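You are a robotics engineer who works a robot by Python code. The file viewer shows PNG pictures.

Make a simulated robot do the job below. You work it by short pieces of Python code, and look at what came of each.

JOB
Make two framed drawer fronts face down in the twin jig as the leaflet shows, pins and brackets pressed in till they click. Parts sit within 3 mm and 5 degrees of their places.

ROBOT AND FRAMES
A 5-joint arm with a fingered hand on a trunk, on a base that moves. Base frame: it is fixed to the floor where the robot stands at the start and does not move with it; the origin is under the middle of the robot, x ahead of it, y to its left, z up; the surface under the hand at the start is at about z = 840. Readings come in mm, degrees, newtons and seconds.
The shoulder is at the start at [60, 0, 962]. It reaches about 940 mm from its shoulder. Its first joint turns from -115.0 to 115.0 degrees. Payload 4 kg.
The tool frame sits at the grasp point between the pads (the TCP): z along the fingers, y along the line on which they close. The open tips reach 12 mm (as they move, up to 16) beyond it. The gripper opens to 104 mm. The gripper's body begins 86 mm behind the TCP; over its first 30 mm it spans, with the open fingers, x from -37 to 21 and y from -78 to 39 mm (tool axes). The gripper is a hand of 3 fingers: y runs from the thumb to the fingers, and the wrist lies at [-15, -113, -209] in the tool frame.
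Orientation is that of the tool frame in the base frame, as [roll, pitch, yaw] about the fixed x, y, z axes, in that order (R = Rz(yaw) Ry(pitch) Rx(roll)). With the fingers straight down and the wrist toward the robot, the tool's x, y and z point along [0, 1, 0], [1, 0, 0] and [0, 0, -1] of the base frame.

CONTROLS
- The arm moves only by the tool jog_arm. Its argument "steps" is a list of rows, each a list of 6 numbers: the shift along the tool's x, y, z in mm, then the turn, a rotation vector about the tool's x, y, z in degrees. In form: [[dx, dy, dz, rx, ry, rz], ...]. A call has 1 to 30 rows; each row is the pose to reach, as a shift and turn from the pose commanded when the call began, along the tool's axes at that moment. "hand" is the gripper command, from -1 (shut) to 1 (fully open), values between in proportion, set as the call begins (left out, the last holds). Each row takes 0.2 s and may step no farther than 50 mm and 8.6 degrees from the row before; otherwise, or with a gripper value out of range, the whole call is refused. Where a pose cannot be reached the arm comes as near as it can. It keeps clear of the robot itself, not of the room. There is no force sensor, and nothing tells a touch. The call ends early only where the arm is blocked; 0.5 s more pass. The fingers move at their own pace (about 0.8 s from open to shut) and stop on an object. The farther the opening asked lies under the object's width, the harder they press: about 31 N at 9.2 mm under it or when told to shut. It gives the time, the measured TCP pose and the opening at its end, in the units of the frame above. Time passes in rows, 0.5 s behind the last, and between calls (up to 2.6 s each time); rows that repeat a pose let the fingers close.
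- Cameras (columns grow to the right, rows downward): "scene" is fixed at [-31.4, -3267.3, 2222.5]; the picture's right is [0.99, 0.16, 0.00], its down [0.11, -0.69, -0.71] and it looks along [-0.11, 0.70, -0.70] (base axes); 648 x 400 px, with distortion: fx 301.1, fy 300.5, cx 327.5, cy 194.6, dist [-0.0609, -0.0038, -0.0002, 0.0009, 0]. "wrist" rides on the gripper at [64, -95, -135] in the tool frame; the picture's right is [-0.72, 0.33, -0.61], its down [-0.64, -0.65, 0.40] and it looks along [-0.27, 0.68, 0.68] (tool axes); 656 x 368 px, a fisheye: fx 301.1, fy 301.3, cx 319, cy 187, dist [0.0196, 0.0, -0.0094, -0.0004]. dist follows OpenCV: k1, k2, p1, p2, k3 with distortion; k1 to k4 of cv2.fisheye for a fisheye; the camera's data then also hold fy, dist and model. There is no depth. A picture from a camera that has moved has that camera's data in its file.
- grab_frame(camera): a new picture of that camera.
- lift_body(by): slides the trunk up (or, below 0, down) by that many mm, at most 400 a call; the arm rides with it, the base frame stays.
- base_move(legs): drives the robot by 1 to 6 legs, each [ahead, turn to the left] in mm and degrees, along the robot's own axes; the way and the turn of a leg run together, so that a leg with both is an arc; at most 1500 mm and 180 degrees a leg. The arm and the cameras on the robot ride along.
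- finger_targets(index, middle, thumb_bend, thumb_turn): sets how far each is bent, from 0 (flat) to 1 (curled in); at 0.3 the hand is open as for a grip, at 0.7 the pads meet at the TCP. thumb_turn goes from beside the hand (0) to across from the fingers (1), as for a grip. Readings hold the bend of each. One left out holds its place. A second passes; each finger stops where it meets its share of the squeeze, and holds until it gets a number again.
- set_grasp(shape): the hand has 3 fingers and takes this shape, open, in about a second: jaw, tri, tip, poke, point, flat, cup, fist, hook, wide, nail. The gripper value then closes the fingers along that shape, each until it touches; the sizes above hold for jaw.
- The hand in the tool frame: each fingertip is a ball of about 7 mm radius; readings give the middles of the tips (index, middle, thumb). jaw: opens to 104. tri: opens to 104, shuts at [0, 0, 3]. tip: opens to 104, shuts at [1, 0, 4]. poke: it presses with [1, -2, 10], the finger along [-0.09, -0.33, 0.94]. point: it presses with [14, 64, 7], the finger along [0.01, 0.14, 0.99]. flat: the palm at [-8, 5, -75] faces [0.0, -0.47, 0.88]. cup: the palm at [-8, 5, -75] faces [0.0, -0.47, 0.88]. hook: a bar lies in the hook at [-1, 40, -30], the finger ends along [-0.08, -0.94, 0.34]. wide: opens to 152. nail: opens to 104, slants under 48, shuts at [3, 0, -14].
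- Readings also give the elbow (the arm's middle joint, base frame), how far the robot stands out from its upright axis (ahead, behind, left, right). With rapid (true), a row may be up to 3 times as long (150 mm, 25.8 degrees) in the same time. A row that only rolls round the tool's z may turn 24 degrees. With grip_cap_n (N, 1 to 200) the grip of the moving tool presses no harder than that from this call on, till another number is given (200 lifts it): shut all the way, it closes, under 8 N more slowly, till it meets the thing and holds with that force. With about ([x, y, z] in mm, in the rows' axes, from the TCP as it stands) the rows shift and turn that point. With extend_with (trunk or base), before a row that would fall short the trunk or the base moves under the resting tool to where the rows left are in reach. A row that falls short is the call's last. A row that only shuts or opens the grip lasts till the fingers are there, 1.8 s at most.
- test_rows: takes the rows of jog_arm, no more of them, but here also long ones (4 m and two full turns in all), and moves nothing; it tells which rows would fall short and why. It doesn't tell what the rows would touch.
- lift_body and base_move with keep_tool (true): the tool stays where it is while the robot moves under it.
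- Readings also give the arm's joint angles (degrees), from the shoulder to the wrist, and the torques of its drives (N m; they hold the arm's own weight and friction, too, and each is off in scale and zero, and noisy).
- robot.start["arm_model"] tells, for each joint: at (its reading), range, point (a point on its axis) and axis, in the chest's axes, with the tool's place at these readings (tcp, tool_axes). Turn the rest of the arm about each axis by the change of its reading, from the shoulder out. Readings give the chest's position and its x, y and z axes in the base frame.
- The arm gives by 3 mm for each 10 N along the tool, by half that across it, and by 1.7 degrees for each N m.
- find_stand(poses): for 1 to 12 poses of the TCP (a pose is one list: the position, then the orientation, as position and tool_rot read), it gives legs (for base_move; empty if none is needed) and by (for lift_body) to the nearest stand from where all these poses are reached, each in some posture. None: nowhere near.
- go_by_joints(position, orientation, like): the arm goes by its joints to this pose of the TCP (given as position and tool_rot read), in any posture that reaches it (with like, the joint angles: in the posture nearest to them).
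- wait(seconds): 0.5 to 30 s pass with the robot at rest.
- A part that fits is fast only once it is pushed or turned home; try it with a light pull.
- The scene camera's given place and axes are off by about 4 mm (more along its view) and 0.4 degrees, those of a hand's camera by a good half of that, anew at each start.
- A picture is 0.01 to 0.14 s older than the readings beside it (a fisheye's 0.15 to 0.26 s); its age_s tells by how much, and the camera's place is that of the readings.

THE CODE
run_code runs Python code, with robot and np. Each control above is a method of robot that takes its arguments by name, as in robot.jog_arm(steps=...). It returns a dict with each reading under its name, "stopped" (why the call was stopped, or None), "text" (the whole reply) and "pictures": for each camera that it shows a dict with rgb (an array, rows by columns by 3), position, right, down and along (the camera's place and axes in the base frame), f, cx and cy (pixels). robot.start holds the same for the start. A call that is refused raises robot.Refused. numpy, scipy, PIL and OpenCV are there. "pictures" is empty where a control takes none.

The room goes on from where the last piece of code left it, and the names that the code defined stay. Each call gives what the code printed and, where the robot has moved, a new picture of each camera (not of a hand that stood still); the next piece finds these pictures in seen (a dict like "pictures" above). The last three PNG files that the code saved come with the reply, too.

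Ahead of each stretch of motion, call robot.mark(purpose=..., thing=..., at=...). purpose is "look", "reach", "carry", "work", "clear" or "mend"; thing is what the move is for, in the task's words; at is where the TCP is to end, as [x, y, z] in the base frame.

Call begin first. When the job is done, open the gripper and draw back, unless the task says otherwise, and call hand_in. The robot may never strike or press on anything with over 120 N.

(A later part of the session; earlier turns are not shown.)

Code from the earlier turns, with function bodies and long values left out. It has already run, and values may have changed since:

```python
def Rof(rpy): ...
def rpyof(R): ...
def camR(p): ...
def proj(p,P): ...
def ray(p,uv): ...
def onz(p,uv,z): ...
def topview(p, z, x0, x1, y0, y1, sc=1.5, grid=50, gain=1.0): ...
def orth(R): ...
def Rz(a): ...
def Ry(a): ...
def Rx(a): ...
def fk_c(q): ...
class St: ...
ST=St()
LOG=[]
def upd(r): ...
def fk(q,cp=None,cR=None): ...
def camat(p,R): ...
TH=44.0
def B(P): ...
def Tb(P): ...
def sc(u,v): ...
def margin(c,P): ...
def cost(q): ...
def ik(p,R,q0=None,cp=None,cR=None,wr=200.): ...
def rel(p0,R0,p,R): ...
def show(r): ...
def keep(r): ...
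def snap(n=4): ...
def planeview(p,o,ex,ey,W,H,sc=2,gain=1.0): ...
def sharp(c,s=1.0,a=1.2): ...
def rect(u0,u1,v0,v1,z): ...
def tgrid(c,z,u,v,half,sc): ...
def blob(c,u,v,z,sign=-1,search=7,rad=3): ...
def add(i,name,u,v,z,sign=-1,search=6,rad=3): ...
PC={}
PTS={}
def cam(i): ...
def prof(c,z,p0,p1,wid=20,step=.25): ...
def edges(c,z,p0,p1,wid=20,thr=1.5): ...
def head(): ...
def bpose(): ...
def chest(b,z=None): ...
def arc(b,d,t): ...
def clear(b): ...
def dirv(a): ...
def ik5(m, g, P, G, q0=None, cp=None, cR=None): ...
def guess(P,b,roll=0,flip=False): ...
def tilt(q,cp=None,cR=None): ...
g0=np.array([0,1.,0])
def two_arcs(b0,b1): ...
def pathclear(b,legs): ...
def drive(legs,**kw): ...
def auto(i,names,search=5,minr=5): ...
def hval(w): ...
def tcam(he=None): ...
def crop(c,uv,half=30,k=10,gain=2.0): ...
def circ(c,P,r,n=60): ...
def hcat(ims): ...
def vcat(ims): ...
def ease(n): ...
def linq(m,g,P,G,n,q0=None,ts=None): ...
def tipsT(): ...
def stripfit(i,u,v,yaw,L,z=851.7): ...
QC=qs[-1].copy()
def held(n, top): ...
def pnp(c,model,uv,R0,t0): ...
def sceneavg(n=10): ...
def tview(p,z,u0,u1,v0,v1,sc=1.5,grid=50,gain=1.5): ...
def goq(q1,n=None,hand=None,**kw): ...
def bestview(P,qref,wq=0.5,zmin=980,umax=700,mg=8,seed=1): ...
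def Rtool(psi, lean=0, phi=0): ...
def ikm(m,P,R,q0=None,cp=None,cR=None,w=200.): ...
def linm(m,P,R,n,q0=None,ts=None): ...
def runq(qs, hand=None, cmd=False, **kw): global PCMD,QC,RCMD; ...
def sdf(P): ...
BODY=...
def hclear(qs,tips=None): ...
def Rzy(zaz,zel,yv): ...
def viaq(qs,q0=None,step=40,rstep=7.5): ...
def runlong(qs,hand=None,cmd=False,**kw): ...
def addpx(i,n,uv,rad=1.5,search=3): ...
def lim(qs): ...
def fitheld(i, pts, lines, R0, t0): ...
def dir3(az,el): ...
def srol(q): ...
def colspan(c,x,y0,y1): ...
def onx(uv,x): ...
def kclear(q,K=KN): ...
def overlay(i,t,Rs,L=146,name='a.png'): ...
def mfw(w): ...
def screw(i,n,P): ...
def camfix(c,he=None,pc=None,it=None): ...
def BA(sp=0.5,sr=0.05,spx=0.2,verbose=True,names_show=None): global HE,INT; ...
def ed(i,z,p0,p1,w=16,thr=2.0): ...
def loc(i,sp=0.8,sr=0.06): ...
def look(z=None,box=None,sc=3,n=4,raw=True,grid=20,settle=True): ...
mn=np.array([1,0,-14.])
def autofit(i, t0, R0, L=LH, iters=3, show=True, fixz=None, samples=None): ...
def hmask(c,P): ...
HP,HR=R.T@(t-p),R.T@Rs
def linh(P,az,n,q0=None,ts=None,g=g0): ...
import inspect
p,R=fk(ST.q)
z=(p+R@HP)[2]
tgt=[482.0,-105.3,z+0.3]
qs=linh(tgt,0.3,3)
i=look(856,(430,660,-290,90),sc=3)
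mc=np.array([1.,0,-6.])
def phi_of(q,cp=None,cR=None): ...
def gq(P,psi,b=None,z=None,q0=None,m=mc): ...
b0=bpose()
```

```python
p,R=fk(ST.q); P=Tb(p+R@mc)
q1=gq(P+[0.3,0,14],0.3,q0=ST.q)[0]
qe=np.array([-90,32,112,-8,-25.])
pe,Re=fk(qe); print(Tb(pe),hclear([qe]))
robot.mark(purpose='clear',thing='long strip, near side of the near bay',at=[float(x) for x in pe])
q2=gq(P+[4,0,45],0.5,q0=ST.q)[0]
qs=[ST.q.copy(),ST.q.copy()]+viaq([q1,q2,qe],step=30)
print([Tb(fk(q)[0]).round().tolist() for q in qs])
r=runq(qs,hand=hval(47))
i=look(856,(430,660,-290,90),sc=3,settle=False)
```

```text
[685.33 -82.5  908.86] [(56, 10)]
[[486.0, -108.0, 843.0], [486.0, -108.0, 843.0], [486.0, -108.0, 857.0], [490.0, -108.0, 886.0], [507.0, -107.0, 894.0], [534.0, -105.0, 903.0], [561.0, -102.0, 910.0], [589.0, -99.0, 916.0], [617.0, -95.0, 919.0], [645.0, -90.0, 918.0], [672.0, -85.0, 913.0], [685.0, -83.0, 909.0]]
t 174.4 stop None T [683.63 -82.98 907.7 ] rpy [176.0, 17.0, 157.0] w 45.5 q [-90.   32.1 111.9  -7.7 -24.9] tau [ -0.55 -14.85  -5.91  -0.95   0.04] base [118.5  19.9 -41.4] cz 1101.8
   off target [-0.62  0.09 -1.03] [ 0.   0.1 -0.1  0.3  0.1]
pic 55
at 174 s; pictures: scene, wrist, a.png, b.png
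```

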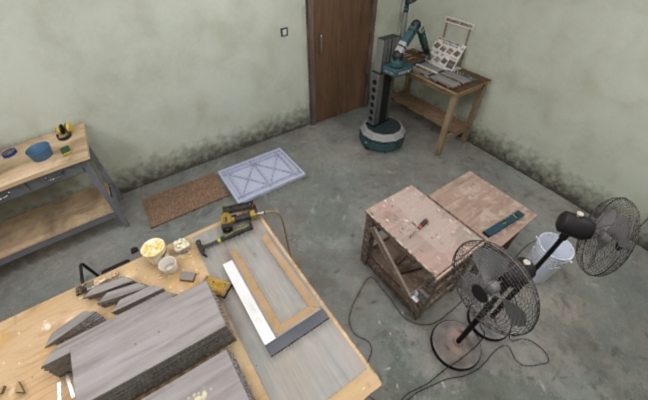

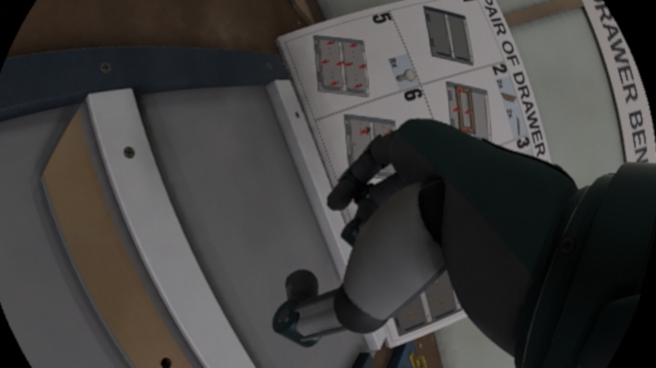

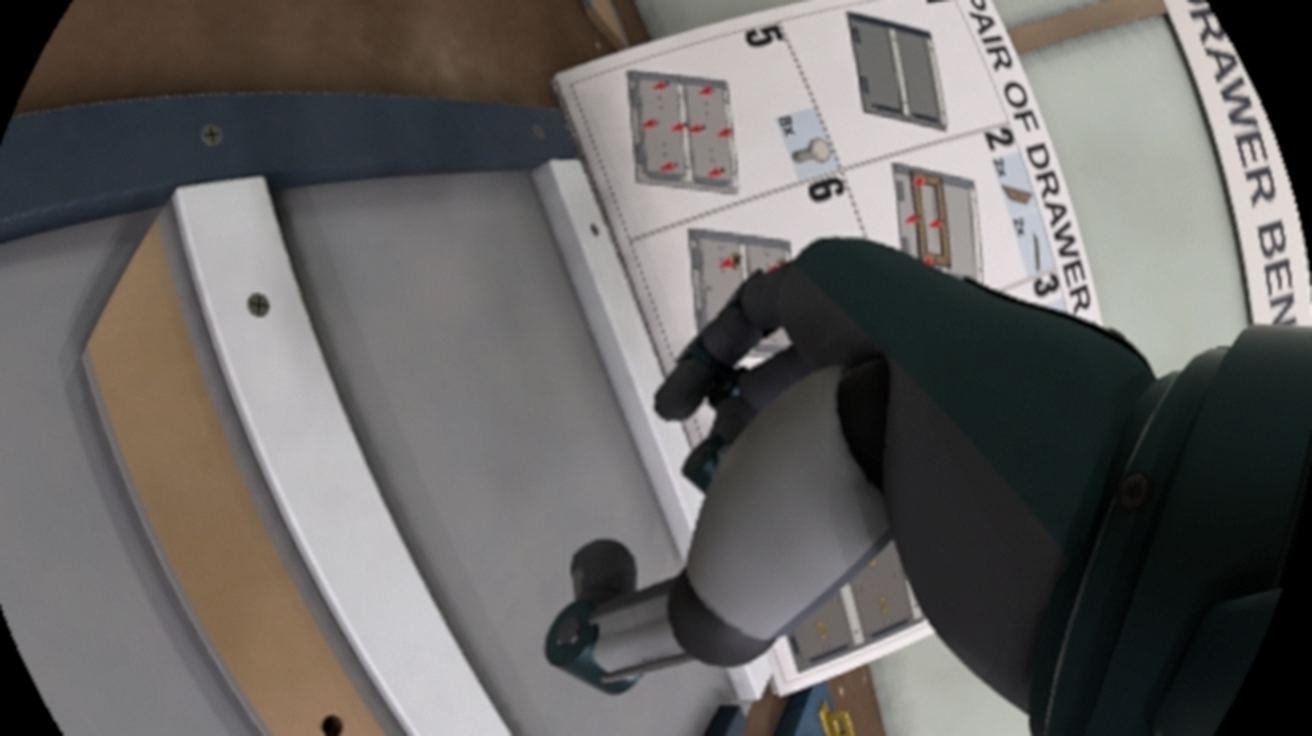

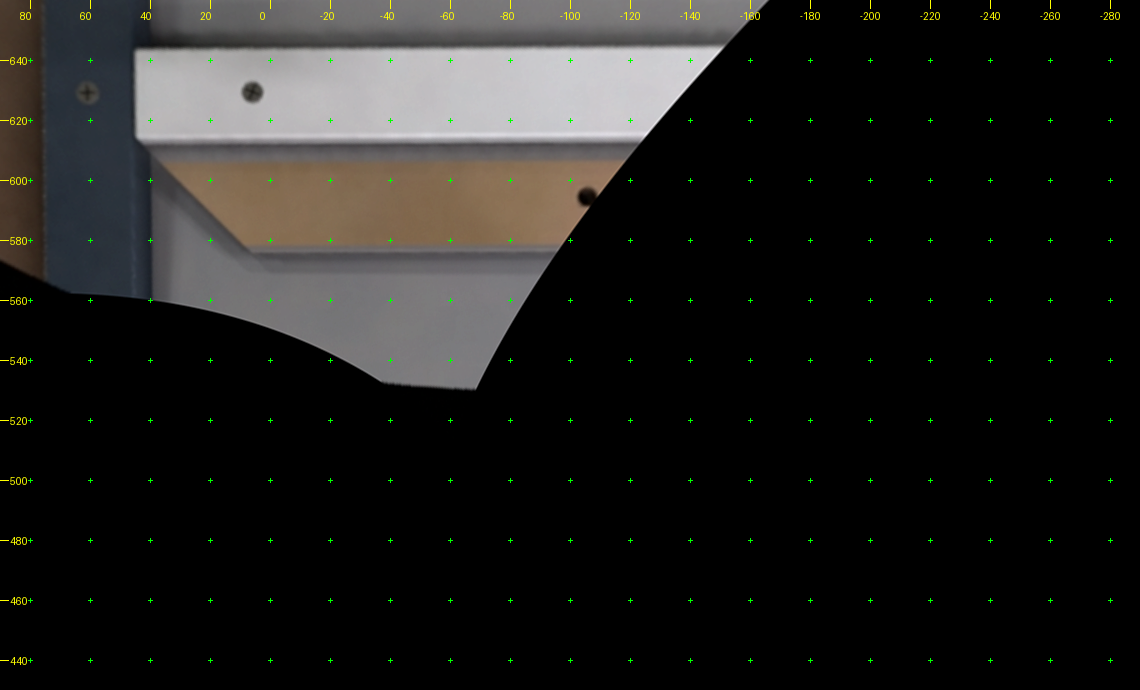

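```python
def rideclear(legs,q=None):
    q=ST.q if q is None else q; S=np.r_[BODY,np.c_[ST.tips,np.full(3,8)]]; b=bpose(); out=[]
    for d,t in legs:
        for k in np.linspace(0,1,9):
            cp,cR=chest(arc(b,d*k,t*k)); p,R=fk(q,cp,cR); out.append((sdf(p+S[:,:3]@R.T)-S[:,3]).min())
        b=arc(b,d,t)
    return min(out),p
legs=two_arcs(bpose(),np.array([195,-385,-25.]))
m,pe=rideclear(legs); print(legs,m,Tb(pe))
assert m>25
robot.mark(purpose='reach',thing='short strip for the left of the near bay',at=[float(x) for x in B([519,247,838])])
r=drive(legs)
i=look(849.8,(430,800,100,440),sc=2.5)
```

```text
[[177.5604627638244, -3.8570310564828887], [177.5604627638244, 64.48438497409684]] 42.3768027998242 [497.84 119.73 907.9 ]
t 178.7 stop None T [497.95 117.74 906.8 ] rpy [175.9, 16.9, -142.7] w 45.5 q [-90.   32.1 112.   -7.9 -24.9] tau [ -0.42 -15.22  -5.77  -0.99   0.08] base [ 409.3 -142.8   19.1] cz 1101.9
planned [ 195. -385.  -25.] got [ 193.45 -386.16  -25.16] clear 33.99999999999994
pic 56
at 179 s; pictures: scene, wrist, a.png, b.png
```

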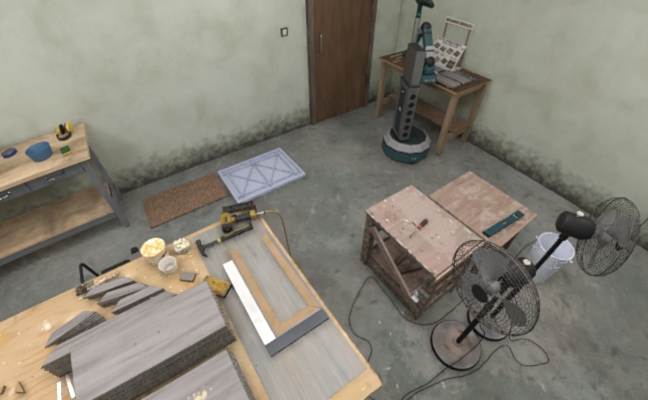

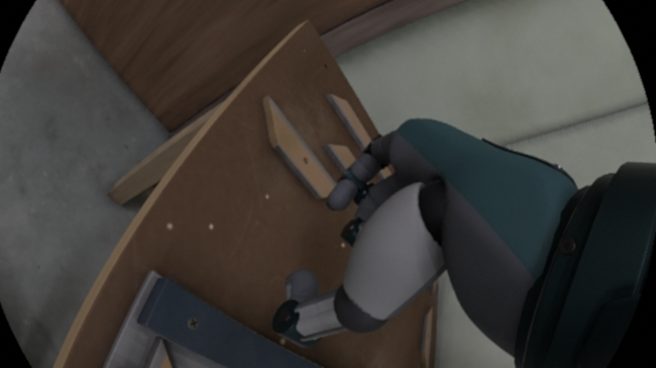

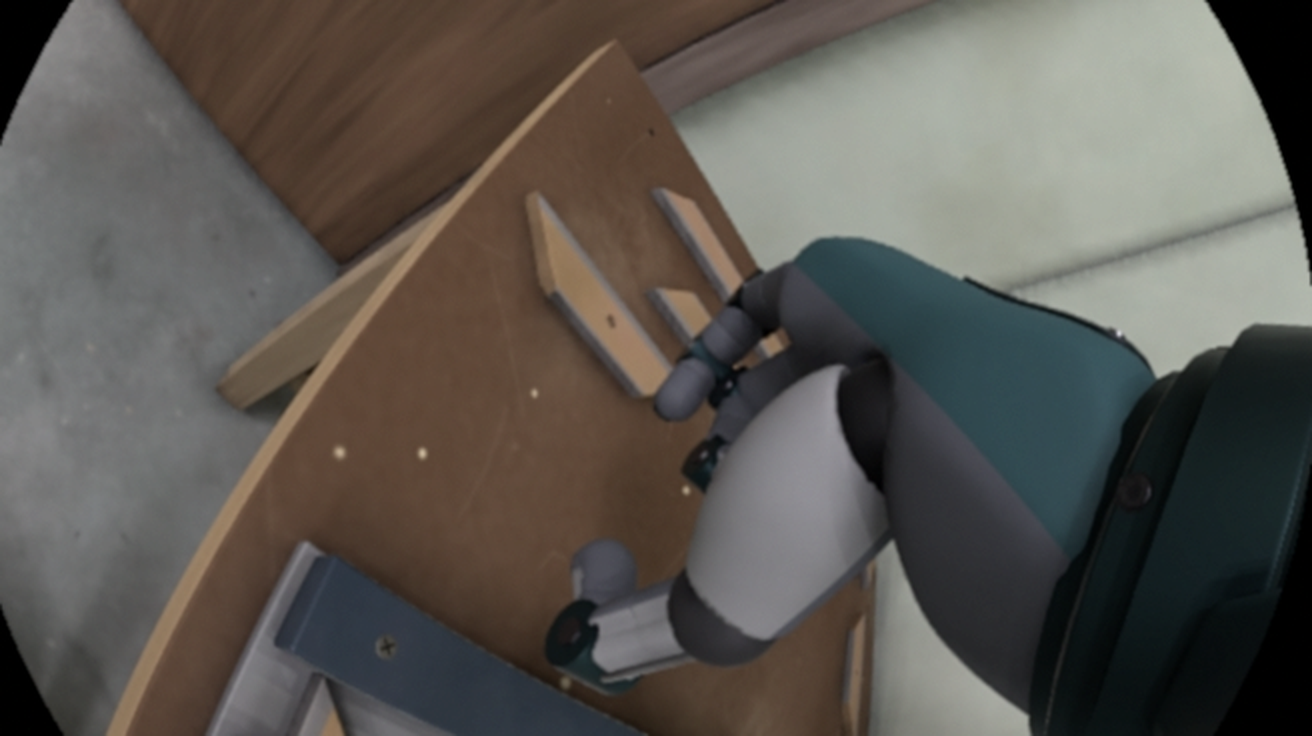

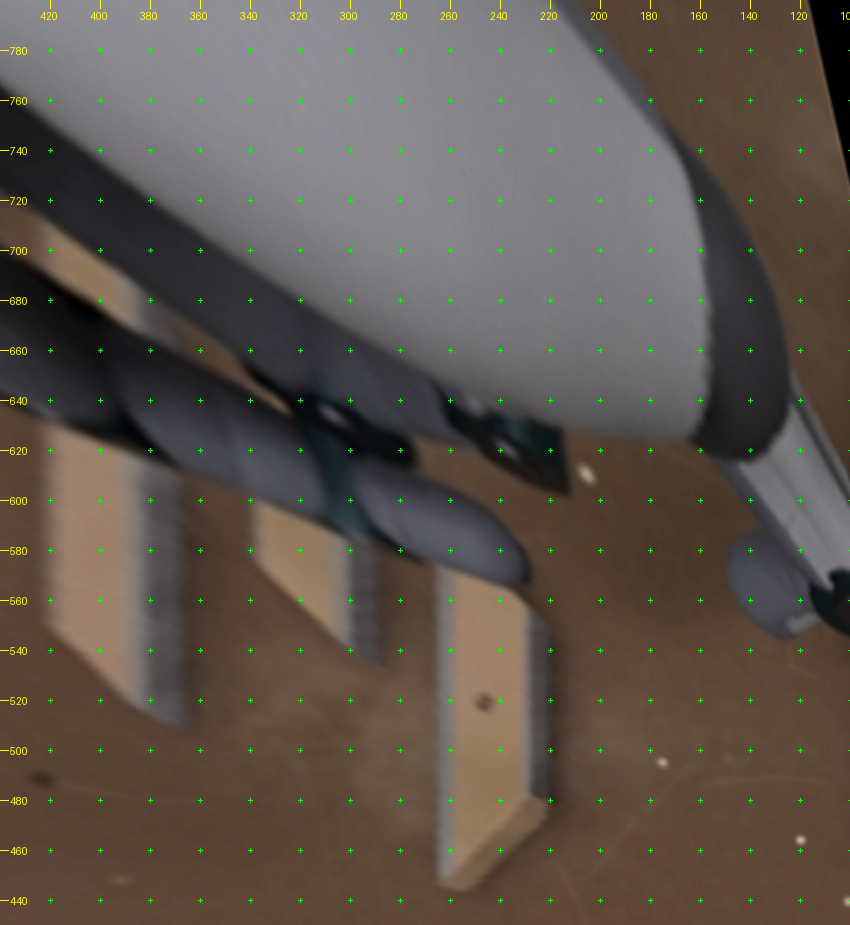

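```python
LS=72.3
auto(56,['sp2','sp3','sp5','sp9','S1']); screw(56,'sc1',PTS['sc1']); loc(56)
t,Rs=autofit(56,PTS['S1'].copy(),Rz(TH+90),LS,fixz=849.8,show=False)
off=PC[56][:3]; print('cam corr',Tb(off))
P=Tb(t); P[2]=840.8
qg,e,ph=gq(P+[0,0,0.5],90.4); print(qg,e,ph)
qa=gq(P+[0,0,30],90.4,q0=qg)[0]; qb=gq(P+[0,0,14],90.4,q0=qg)[0]
qs=viaq([qa,qb],step=35)
print([Tb(fk(q)[0]).round().tolist() for q in qs])
r=runq(qs)
i=look(849.8,(430,620,190,310),sc=5)
print(tipsT())
t,Rs=autofit(i,t,Rs,LS,fixz=849.8)
```

```text
sp2 [-0.28 -1.07] 24.5 | sp3 [-0.19 -1.09] 21.7 | sp5 [-0.66 -1.01] 17.8 | sp9 [-0.2  -0.72] 17.9 | S1 [-0.58 -0.55] 12.1 | 
56 sc1 [-0.06 -1.12] 8.9 | loc [-0.73  0.97 -0.31  0.03 -0.   -0.08] res 0.32 6
fit [519.02 247.23 849.79] normal 90.1 roll -0.0 pitch -0.0 n 44 hole True rms 0.30
cam corr [ 0.15  1.21 -0.31]
[-92.89  57.09  76.14   6.06 -28.86] 1.1368683772161603e-13 18.349922717792545
[[502.0, 132.0, 910.0], [509.0, 162.0, 913.0], [515.0, 192.0, 916.0], [520.0, 223.0, 913.0], [523.0, 246.0, 895.0], [522.0, 247.0, 865.0], [522.0, 247.0, 849.0]]
t 181.1 stop None T [524.1  248.19 848.8 ] rpy [-180.0, 18.4, -135.4] w 45.5 q [-92.8  55.8  76.2   7.3 -29. ] tau [ -0.68 -20.38  -6.8   -0.94   0.12] base [ 409.3 -142.8   19.1] cz 1101.9
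   off target [ 1.52  0.37 -0.64] [ 0.09  0.22 -0.33  0.13 -0.14]
pic 57
[[517.84 278.41 861.71]
 [516.65 243.33 895.83]
 [518.3  216.01 861.77]]
fit [518.12 247.37 850.04] normal 90.2 roll 0.1 pitch 0.0 n 29 hole True rms 0.31
at 182 s; pictures: scene, wrist, b.png, a.png
```

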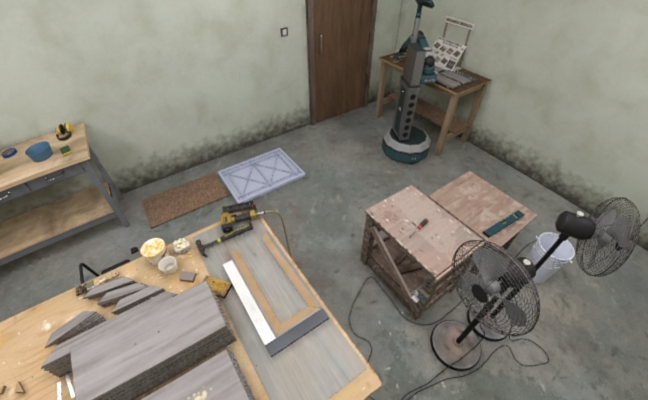

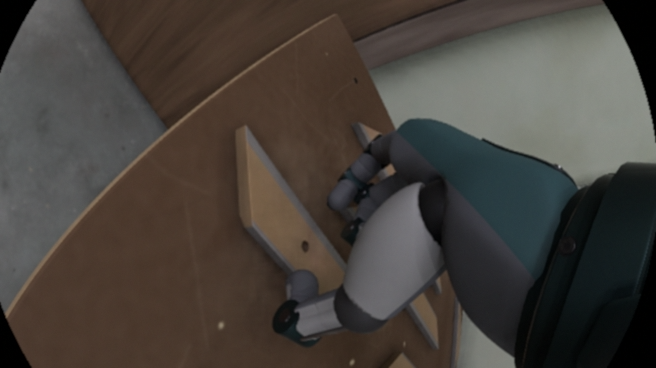

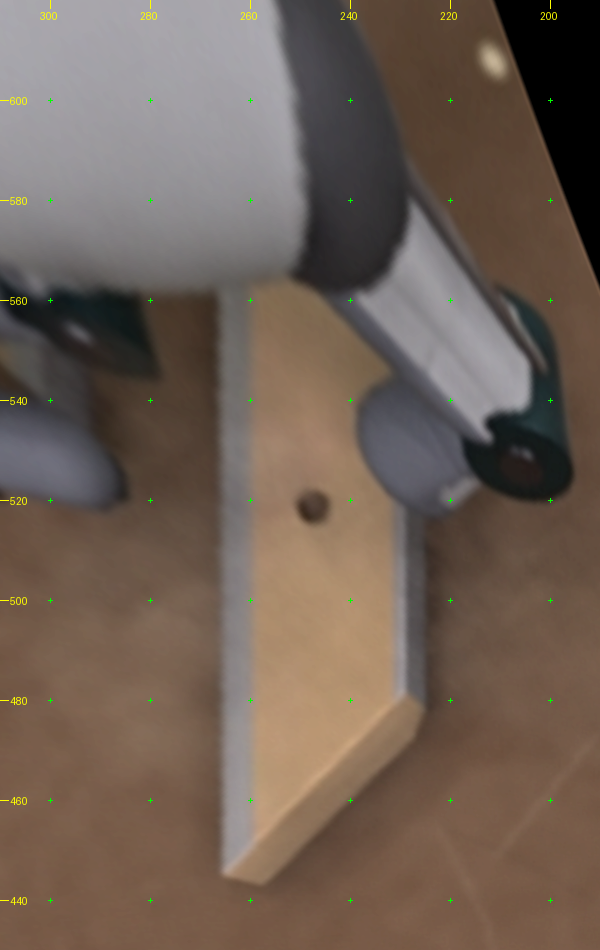

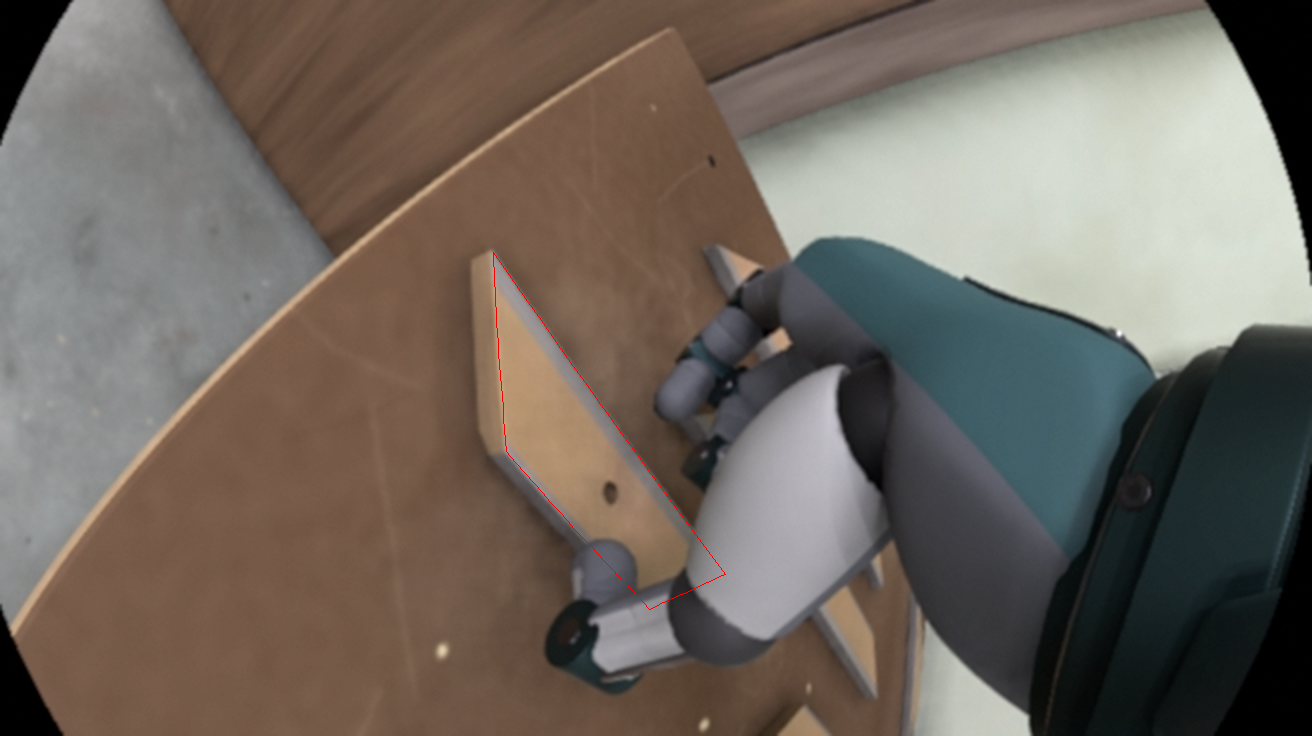

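```python
P=np.array([519.2,247.3,841.2])
qs=linq(mc,g0,B(P),dirv(90.2),3)
robot.mark(purpose='reach',thing='short strip for the left of the near bay',at=[float(x) for x in fk(qs[-1])[0]])
r=runq(qs); print(tipsT())
r=runq([QC.copy()],hand=-1,cmd=True,grip_cap_n=5); print(tipsT())
print(Tb(fk(ST.q)[0]+fk(ST.q)[1]@mc))
if 27<ST.w<37:
    robot.mark(purpose='carry',thing='short strip for the left of the near bay',at=[float(x) for x in B([540,8,852])])
    qs=[gq(P+[0,-d*.3,d],90.2,q0=QC)[0] for d in (5,13,21,29,34)]
    r=runq(qs,cmd=True,grip_cap_n=3.5)
i=look(849.8,(430,620,190,310),sc=5,settle=False)
p,R=fk(ST.q); print(Tb(p+R@mc))
t,Rs=autofit(i,p+R@mc+[0,0,8],Rz(TH+90),LS)
```

```text
t 182.6 stop None T [521.14 247.71 836.1 ] rpy [179.8, 18.1, -135.9] w 45.5 q [-92.9  56.9  76.3   6.1 -28.5] tau [ -0.9  -20.4   -7.07  -0.81   0.06] base [ 409.3 -142.8   19.1] cz 1101.9
   off target [-0.64 -0.32  1.12] [-0.03 -0.23  0.27 -0.08  0.13]
[[516.26 278.07 850.47]
 [515.07 242.92 884.52]
 [516.41 215.67 850.39]]
t 183.7 stop None T [521.2  248.07 835.9 ] rpy [179.8, 18.1, -135.8] w 33.1 q [-93.   57.   76.2   6.2 -28.5] tau [ -0.57 -19.88  -6.87  -0.96   0.07] base [ 409.3 -142.8   19.1] cz 1101.9
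   off target [-1.89  0.01  0.37] [-0.13 -0.13  0.17  0.02  0.13]
[[513.9  269.17 849.08]
 [513.85 243.38 885.97]
 [514.39 222.07 850.78]]
[517.39 247.38 841.58]
t 185.2 stop None T [521.12 236.75 870.2 ] rpy [180.0, 18.3, -135.8] w 31.3 q [-92.6  51.8  80.    7.5 -28.8] tau [ -0.36 -19.28  -7.4   -0.82   0.06] base [ 409.3 -142.8   19.1] cz 1101.9
   off target [-0.75 -0.72  0.6 ] [-0.03 -0.17  0.19  0.04  0.21]
pic 58
[518.47 236.38 875.81]
fit [519.07 238.   883.39] normal 89.8 roll 1.2 pitch -0.5 n 25 hole True rms 0.13
at 185 s; pictures: scene, wrist, b.png, a.png
```

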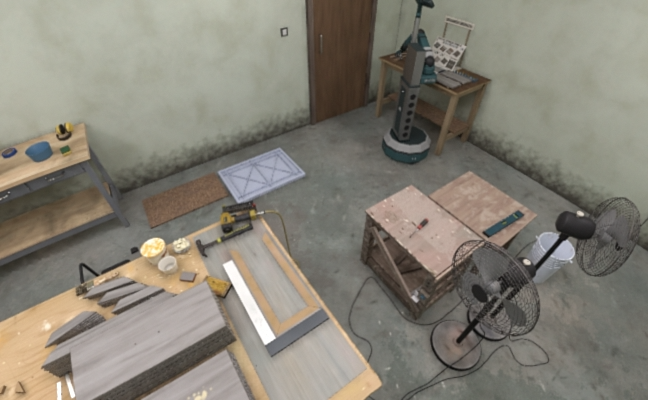

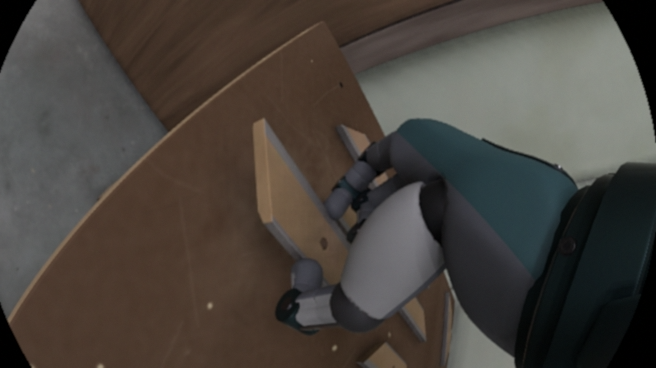

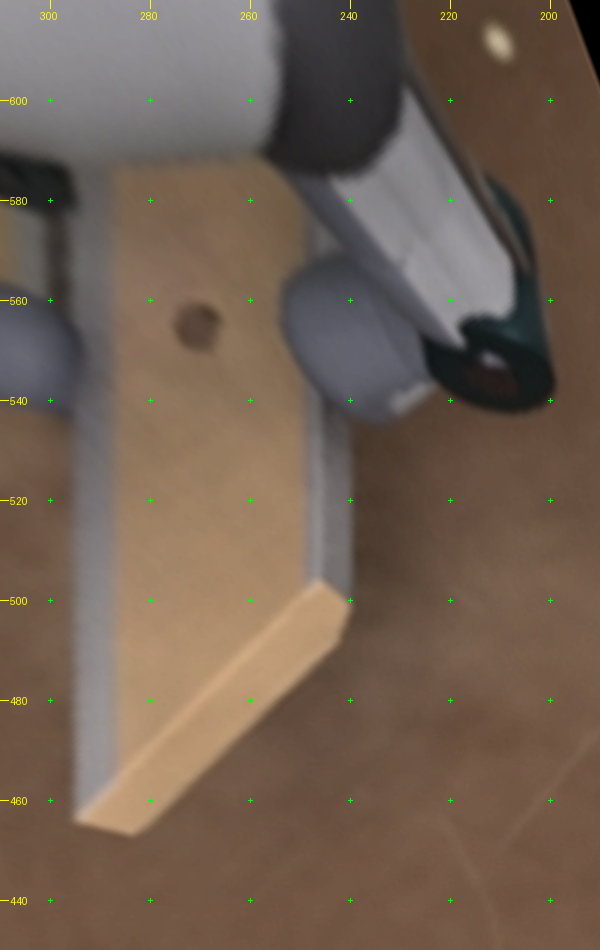

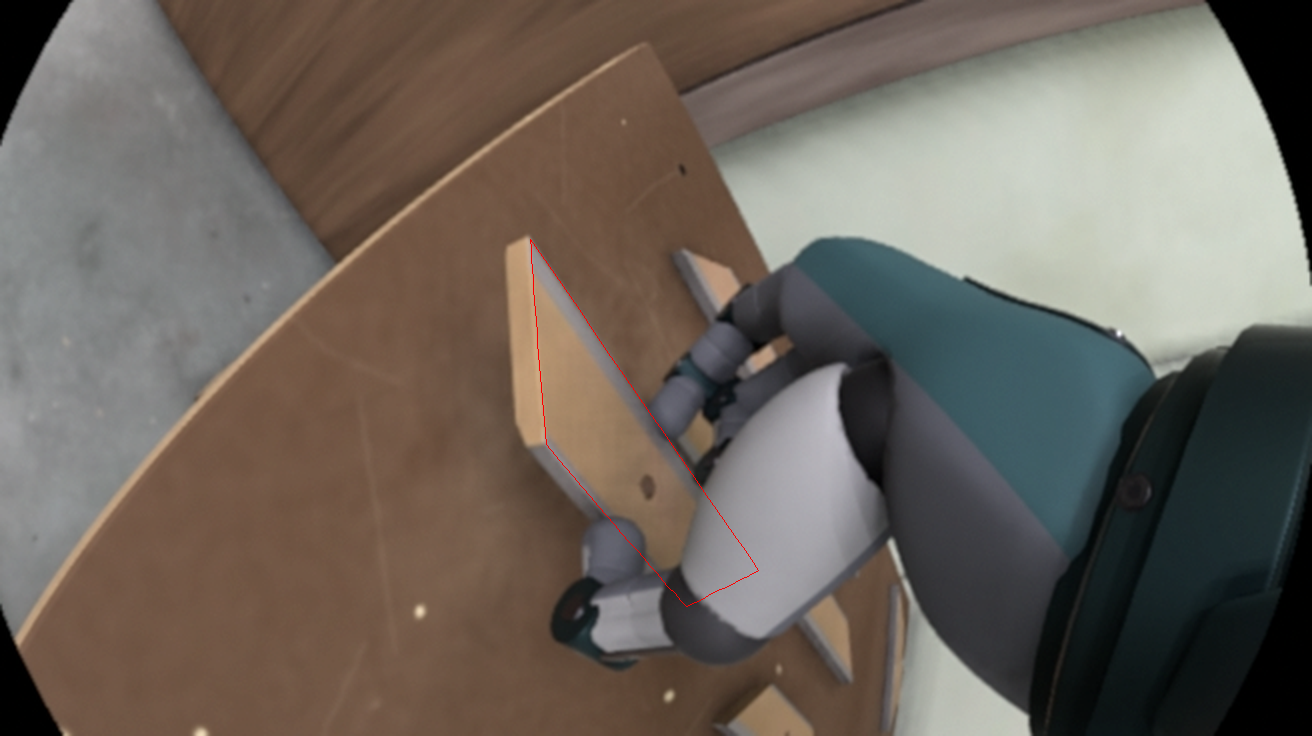

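```python
p,R=fk(ST.q); HP=R.T@(t-p); HR=R.T@Rs; print(HP)
def held(q=None):
    p,R=fk(ST.q if q is None else q); return p+R@HP,R@HR
def corners(t,Rs,L): return Tb(t+np.array([[18,L,-9],[-18,L-36,-9],[-18,36-L,-9],[18,-L,-9]])@Rs.T)
Pd=np.array([538.3,3.0,877.])
qs=viaq([gq([530,110,886],90.2,q0=ST.q)[0],gq([537,35,888],90.2,q0=ST.q)[0],gq(Pd,90.2,q0=ST.q)[0]],step=30)
for q in qs: print(Tb(held(q)[0]),corners(*held(q),LS)[:,2].min().round(1))
r=runq(qs)
i=look(856.5,(430,640,-70,90),sc=5)
t,Rs=autofit(i,*held(),LS)
screw(i,'sc1',PTS['sc1']); screw(i,'sc2',PTS['sc2']); auto(i,['mL','sp2','sp3','sp9'])
```

```text
[ -1.96   1.61 -13.01]
[520.44 223.36 885.44] 875.4
[523.24 193.99 888.74] 877.5
[525.94 164.51 891.14] 878.3
[528.34 134.96 892.78] 878.3
[530.33 105.35 894.02] 877.7
[533.55  76.23 898.88] 880.4
[536.14  46.85 898.73] 877.9
[536.64  18.75 889.21] 866.3
[537.28   4.61 884.54] 860.3
t 187.6 stop None T [540.82   3.36 872.5 ] rpy [180.0, 30.6, -135.7] w 31.3 q [-81.4  29.7 129.4 -25.7 -44.4] tau [ -0.35 -13.29  -4.17  -0.9    0.04] base [ 409.3 -142.8   19.1] cz 1101.9
   off target [-0.28  0.15  0.07] [-0.02 -0.01  0.04 -0.08  0.02]
pic 59
fit [539.17   4.76 883.99] normal 89.9 roll 1.8 pitch -13.7 n 25 hole True rms 0.27
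59 sc1 [0.07 0.15] 7.6 | sp2 [-0.03  0.25] 15.9 | sp3 [0.05 0.35] 17.4 | sp9 [0.14 1.35] 12.8 |
at 188 s; pictures: scene, wrist, b.png, a.png
```

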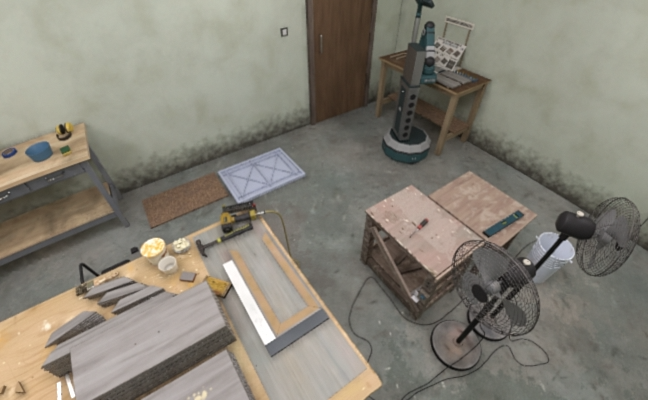

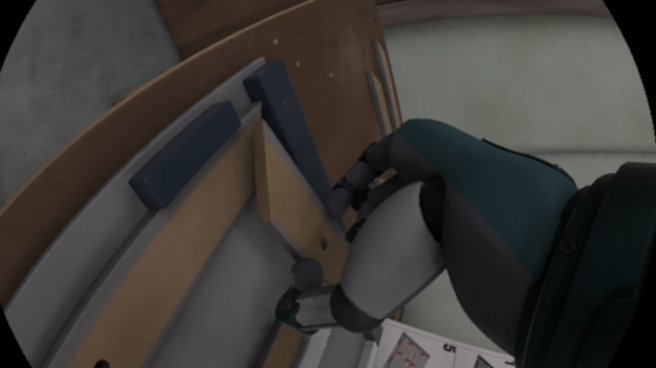

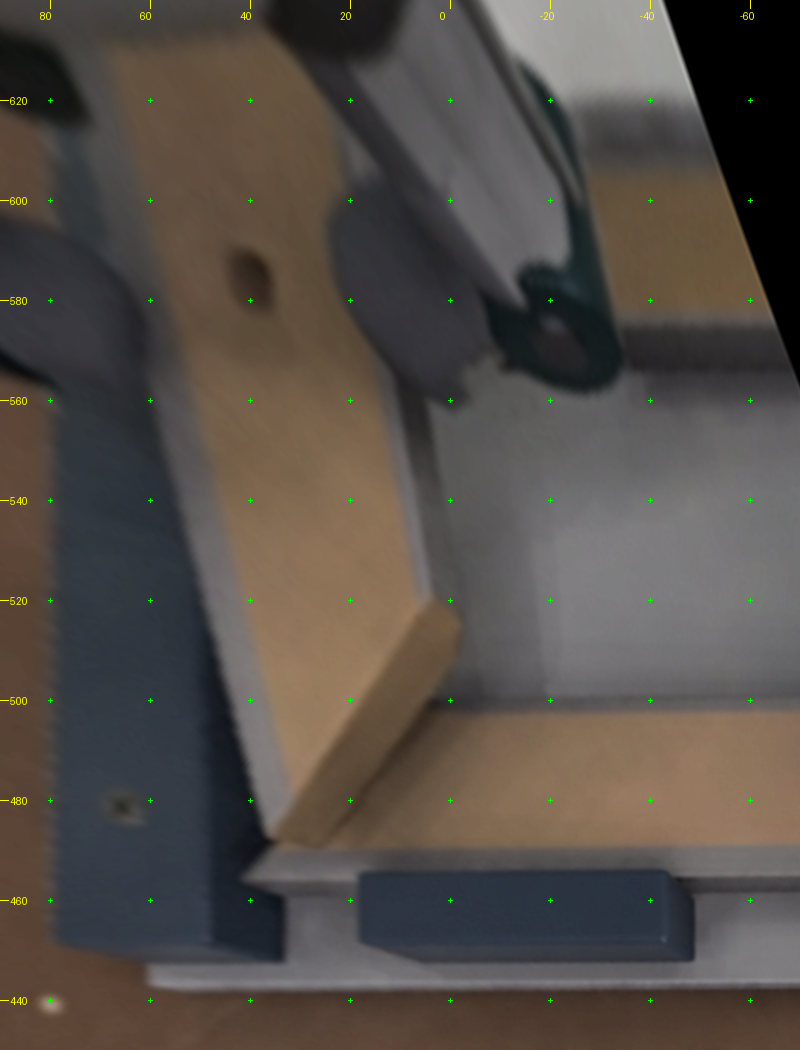

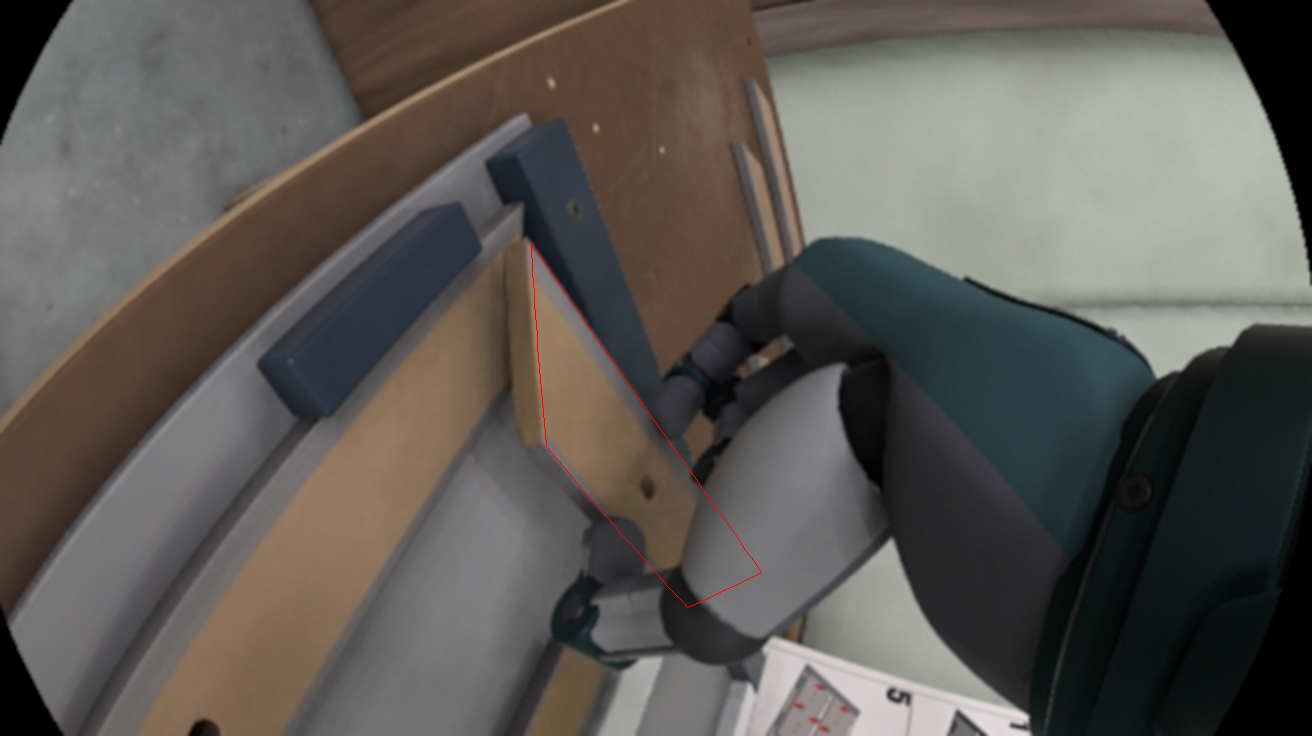

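```python
HP=fk(ST.q)[1].T@(t-fk(ST.q)[0]); HR=fk(ST.q)[1].T@Rs
p,R=fk(ST.q); P0=Tb(p+R@mc); print(P0)
Pd=P0+[-1.7,0,-18.8]
qs=linq(mc,g0,B(Pd),dirv(90.3),5)
r=runq(qs)
i=look(865.5,(430,640,-70,90),sc=5)
t,Rs=autofit(i,B([538.5,4.7,865.5]),Rz(TH+90),LS)
screw(i,'sc1',PTS['sc1']); auto(i,['sp2','sp3']); print(tipsT())
```

```text
[537.98   2.8  876.88]
t 189.3 stop None T [540.68   3.21 855.3 ] rpy [180.0, 30.4, -135.8] w 31.8 q [-81.6  32.6 129.  -28.2 -44.4] tau [ -0.81 -11.59  -3.78  -0.56   0.09] base [ 409.3 -142.8   19.1] cz 1102.0
   off target [0.03 1.   1.99] [-0.05 -0.21 -0.07  0.17 -0.08]
pic 60
fit [537.97   5.96 864.53] normal 89.4 roll 4.1 pitch -1.0 n 26 hole True rms 0.20
60 sc1 [-0.19  1.16] 7.4 | sp2 [-0.3   1.85] 17.8 | sp3 [-0.49  1.59] 17.7 | 
[[531.1   25.22 866.31]
 [519.96  -0.94 905.26]
 [532.06 -21.27 867.63]]
at 190 s; pictures: scene, wrist, b.png, a.png
```

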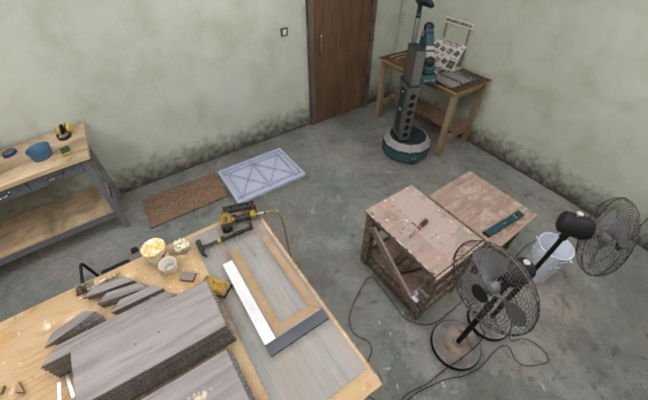

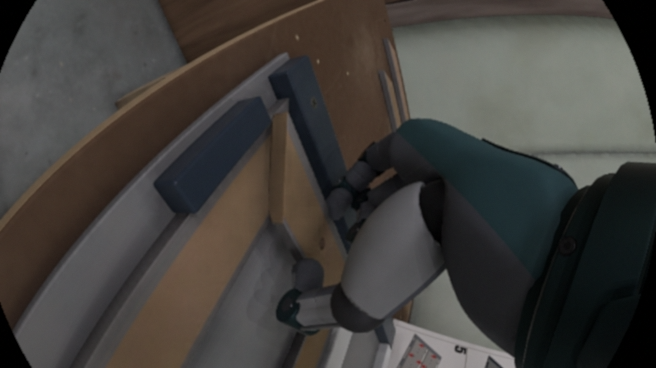

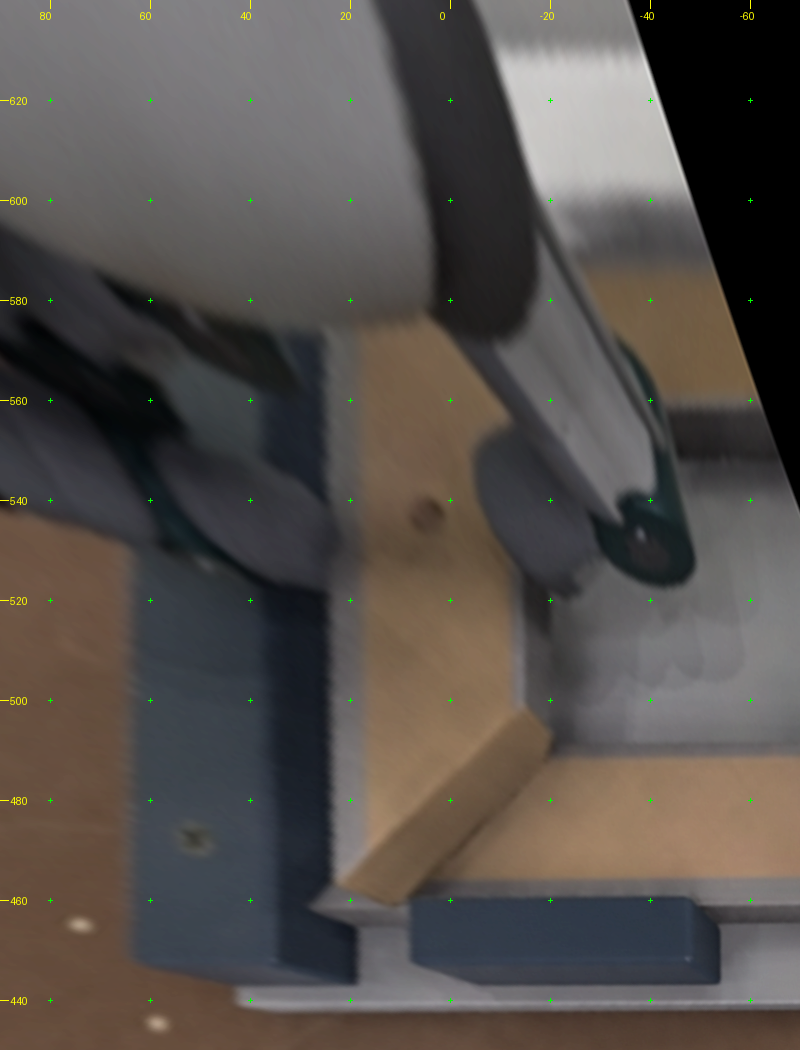

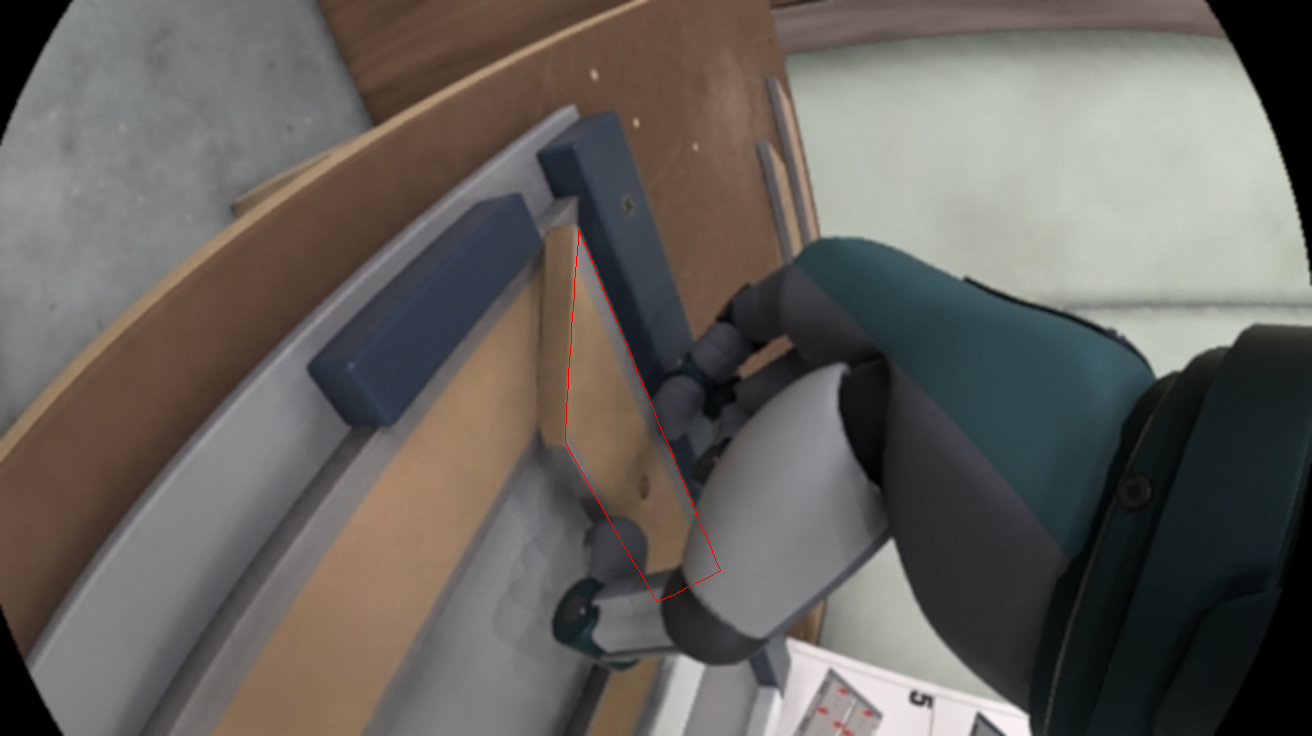

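```python
loc(59); loc(60)
auto(57,['sp5','sp9']); loc(57)
t,Rs=autofit(60,B([538.5,4.7,865.5]),Rz(TH+90),73,show=False)
t2,Rs2=autofit(60,B([538.5,4.7,865.5]),Rz(TH+90),73,fixz=865.5,show=False)
for i in (59,60):
    ed(i,856.5,(455,-55),(510,-55),8); ed(i,856.5,(560,-40),(625,-40),8)
ed(55,856.5,(565,-30),(625,-30),16)
a=tview(cam(60),865.5,450,510,-25,50,8,grid=10); b=tview(cam(60),856.5,450,510,-25,50,8,grid=10); c=tview(cam(57),849.8,435,530,215,275,8,grid=10)
hcat([a,b]).save('a.png'); c.save('b.png')
```

```text
loc [-0.12  0.15 -0.14 -0.03 -0.02 -0.02] res 0.22 4
loc [ 0.46  0.39 -0.57 -0.02 -0.03 -0.01] res 0.12 3
sp9 [-0.66 -0.34] 24.6 | 
loc [ 0.11  0.45  0.33  0.01 -0.    0.  ] res 0.02 1
fit [538.1    5.44 864.14] normal 88.1 roll 4.1 pitch -1.9 n 26 hole True rms 0.26
fit [531.76   0.62 868.17] normal 90.7 roll 0.1 pitch 0.0 n 26 hole True rms 0.40
59 z 856.5 at -55 [(455.8, -2.9), (461.2, -11.3), (464.5, 20.4), (470.8, 4.5), (497.5, -7.2), (501.2, 3.1), (504.0, 3.0)]
59 z 856.5 at -40 [(565.2, -7.5), (574.5, 8.8), (605.5, -1.6), (619.5, 9.6)]
60 z 856.5 at -55 [(455.8, -2.0), (460.2, -15.3), (464.5, 22.3), (470.8, 4.7), (497.5, -7.4), (501.0, 5.2), (505.0, 2.1)]
60 z 856.5 at -40 [(563.5, -4.2), (566.2, 2.4), (575.0, 8.8), (606.0, -1.4), (619.8, 6.4)]
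55 z 856.5 at -30 [(568.8, -5.8), (573.0, -5.8), (575.8, 13.1), (578.2, 0.5), (605.8, 0.4), (610.2, -5.6), (612.2, 29.4), (615.5, -5.8)]
at 190 s; pictures: a.png, b.png
```

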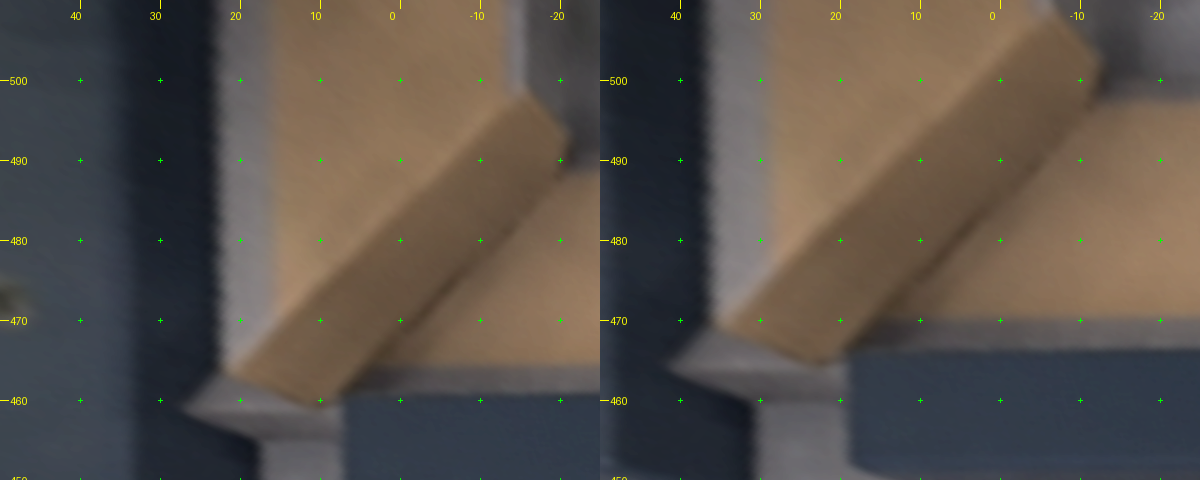

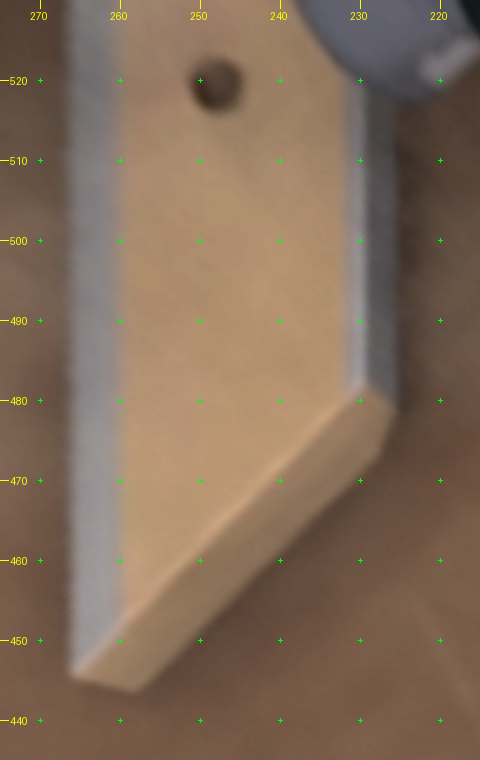

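```python
mtn=np.array([0.3,-30.7,-14.5]); min_=np.array([0.8,30.1,-13.7])
def lq(m,P,psi,lean,q0,cp=None,cR=None):
    q,e=ik5(m,g0,B(P),dir3(psi,-lean),q0,cp,cR); assert e<.5,e; return q
p,R=fk(ST.q); T0=Tb(p+R@mtn); print(T0,Tb(p+R@min_))
way=[(T0+[0,0,.3],0),(T0+[0,0,.5],0),([534.5,-27,865.5],-4),([537,-23,864],-7),([537.3,-16,864],-7),([537.3,-8,864],-7),([537.3,-2,864],-7),([537.3,1.3,864],-7),([537.3,1.3,864],-7),([537.3,-4,865],-7),([537.3,-9,868],-7)]
qs=[];q=ST.q
for P,l in way:
    q=lq(mtn,np.array(P,float),90,l,q); qs.append(q); p,R=fk(q); print(q,round(phi_of(q),1),Tb(p+R@min_),hclear([q]))
robot.mark(purpose='work',thing='short strip for the left of the near bay',at=[float(x) for x in fk(qs[-1])[0]])
r=runq(qs,hand=hval(47))
i=look(856.5,(430,640,-70,90),sc=5)
```

```text
[532.71 -27.27 867.4 ] [532.25  33.53 866.44]
[-81.55  32.51 128.86 -27.65 -43.88] 30.1 [532.67  33.53 866.76] [(13, 8)]
[-81.55  32.48 128.87 -27.62 -43.88] 30.1 [532.67  33.53 866.96] [(13, 8)]
[-81.4   33.73 130.93 -35.79 -43.97] 32.7 [534.51  33.72 868.8 ] [(13, 10)]
[-81.39  35.12 131.48 -41.19 -43.7 ] 34.3 [537.04  37.46 870.47] [(10, 8)]
[-81.76  35.4  130.25 -39.96 -43.17] 33.8 [537.33  44.46 870.47] [(4, 8)]
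[-82.21  35.73 128.87 -38.57 -42.53] 33.1 [537.32  52.46 870.47] [(1, 8)]
[-82.54  36.   127.82 -37.55 -42.07] 32.7 [537.32  58.46 870.47] [(1, 8)]
[-82.71  36.16 127.24 -36.99 -41.82] 32.5 [537.31  61.76 870.47] [(1, 8)]
[-82.71  36.16 127.24 -36.99 -41.82] 32.5 [537.31  61.76 870.47] [(1, 8)]
[-82.43  35.74 128.21 -37.75 -42.22] 32.8 [537.32  56.46 871.47] [(2, 8)]
[-82.15  34.99 129.2  -38.2  -42.61] 33.2 [537.32  51.46 874.47] [(5, 8)]
t 192.5 stop None T [544.7   24.08 858.4 ] rpy [171.3, 33.3, -140.9] w 47.8 q [-82.2  35.2 129.3 -38.9 -42.6] tau [ -0.22 -13.63  -3.81  -1.12   0.04] base [ 409.3 -142.8   19.1] cz 1101.9
   off target [-0.15  0.75 -0.56] [-0.05  0.21  0.1  -0.7   0.01]
pic 61
at 193 s; pictures: scene, wrist, a.png, b.png
```

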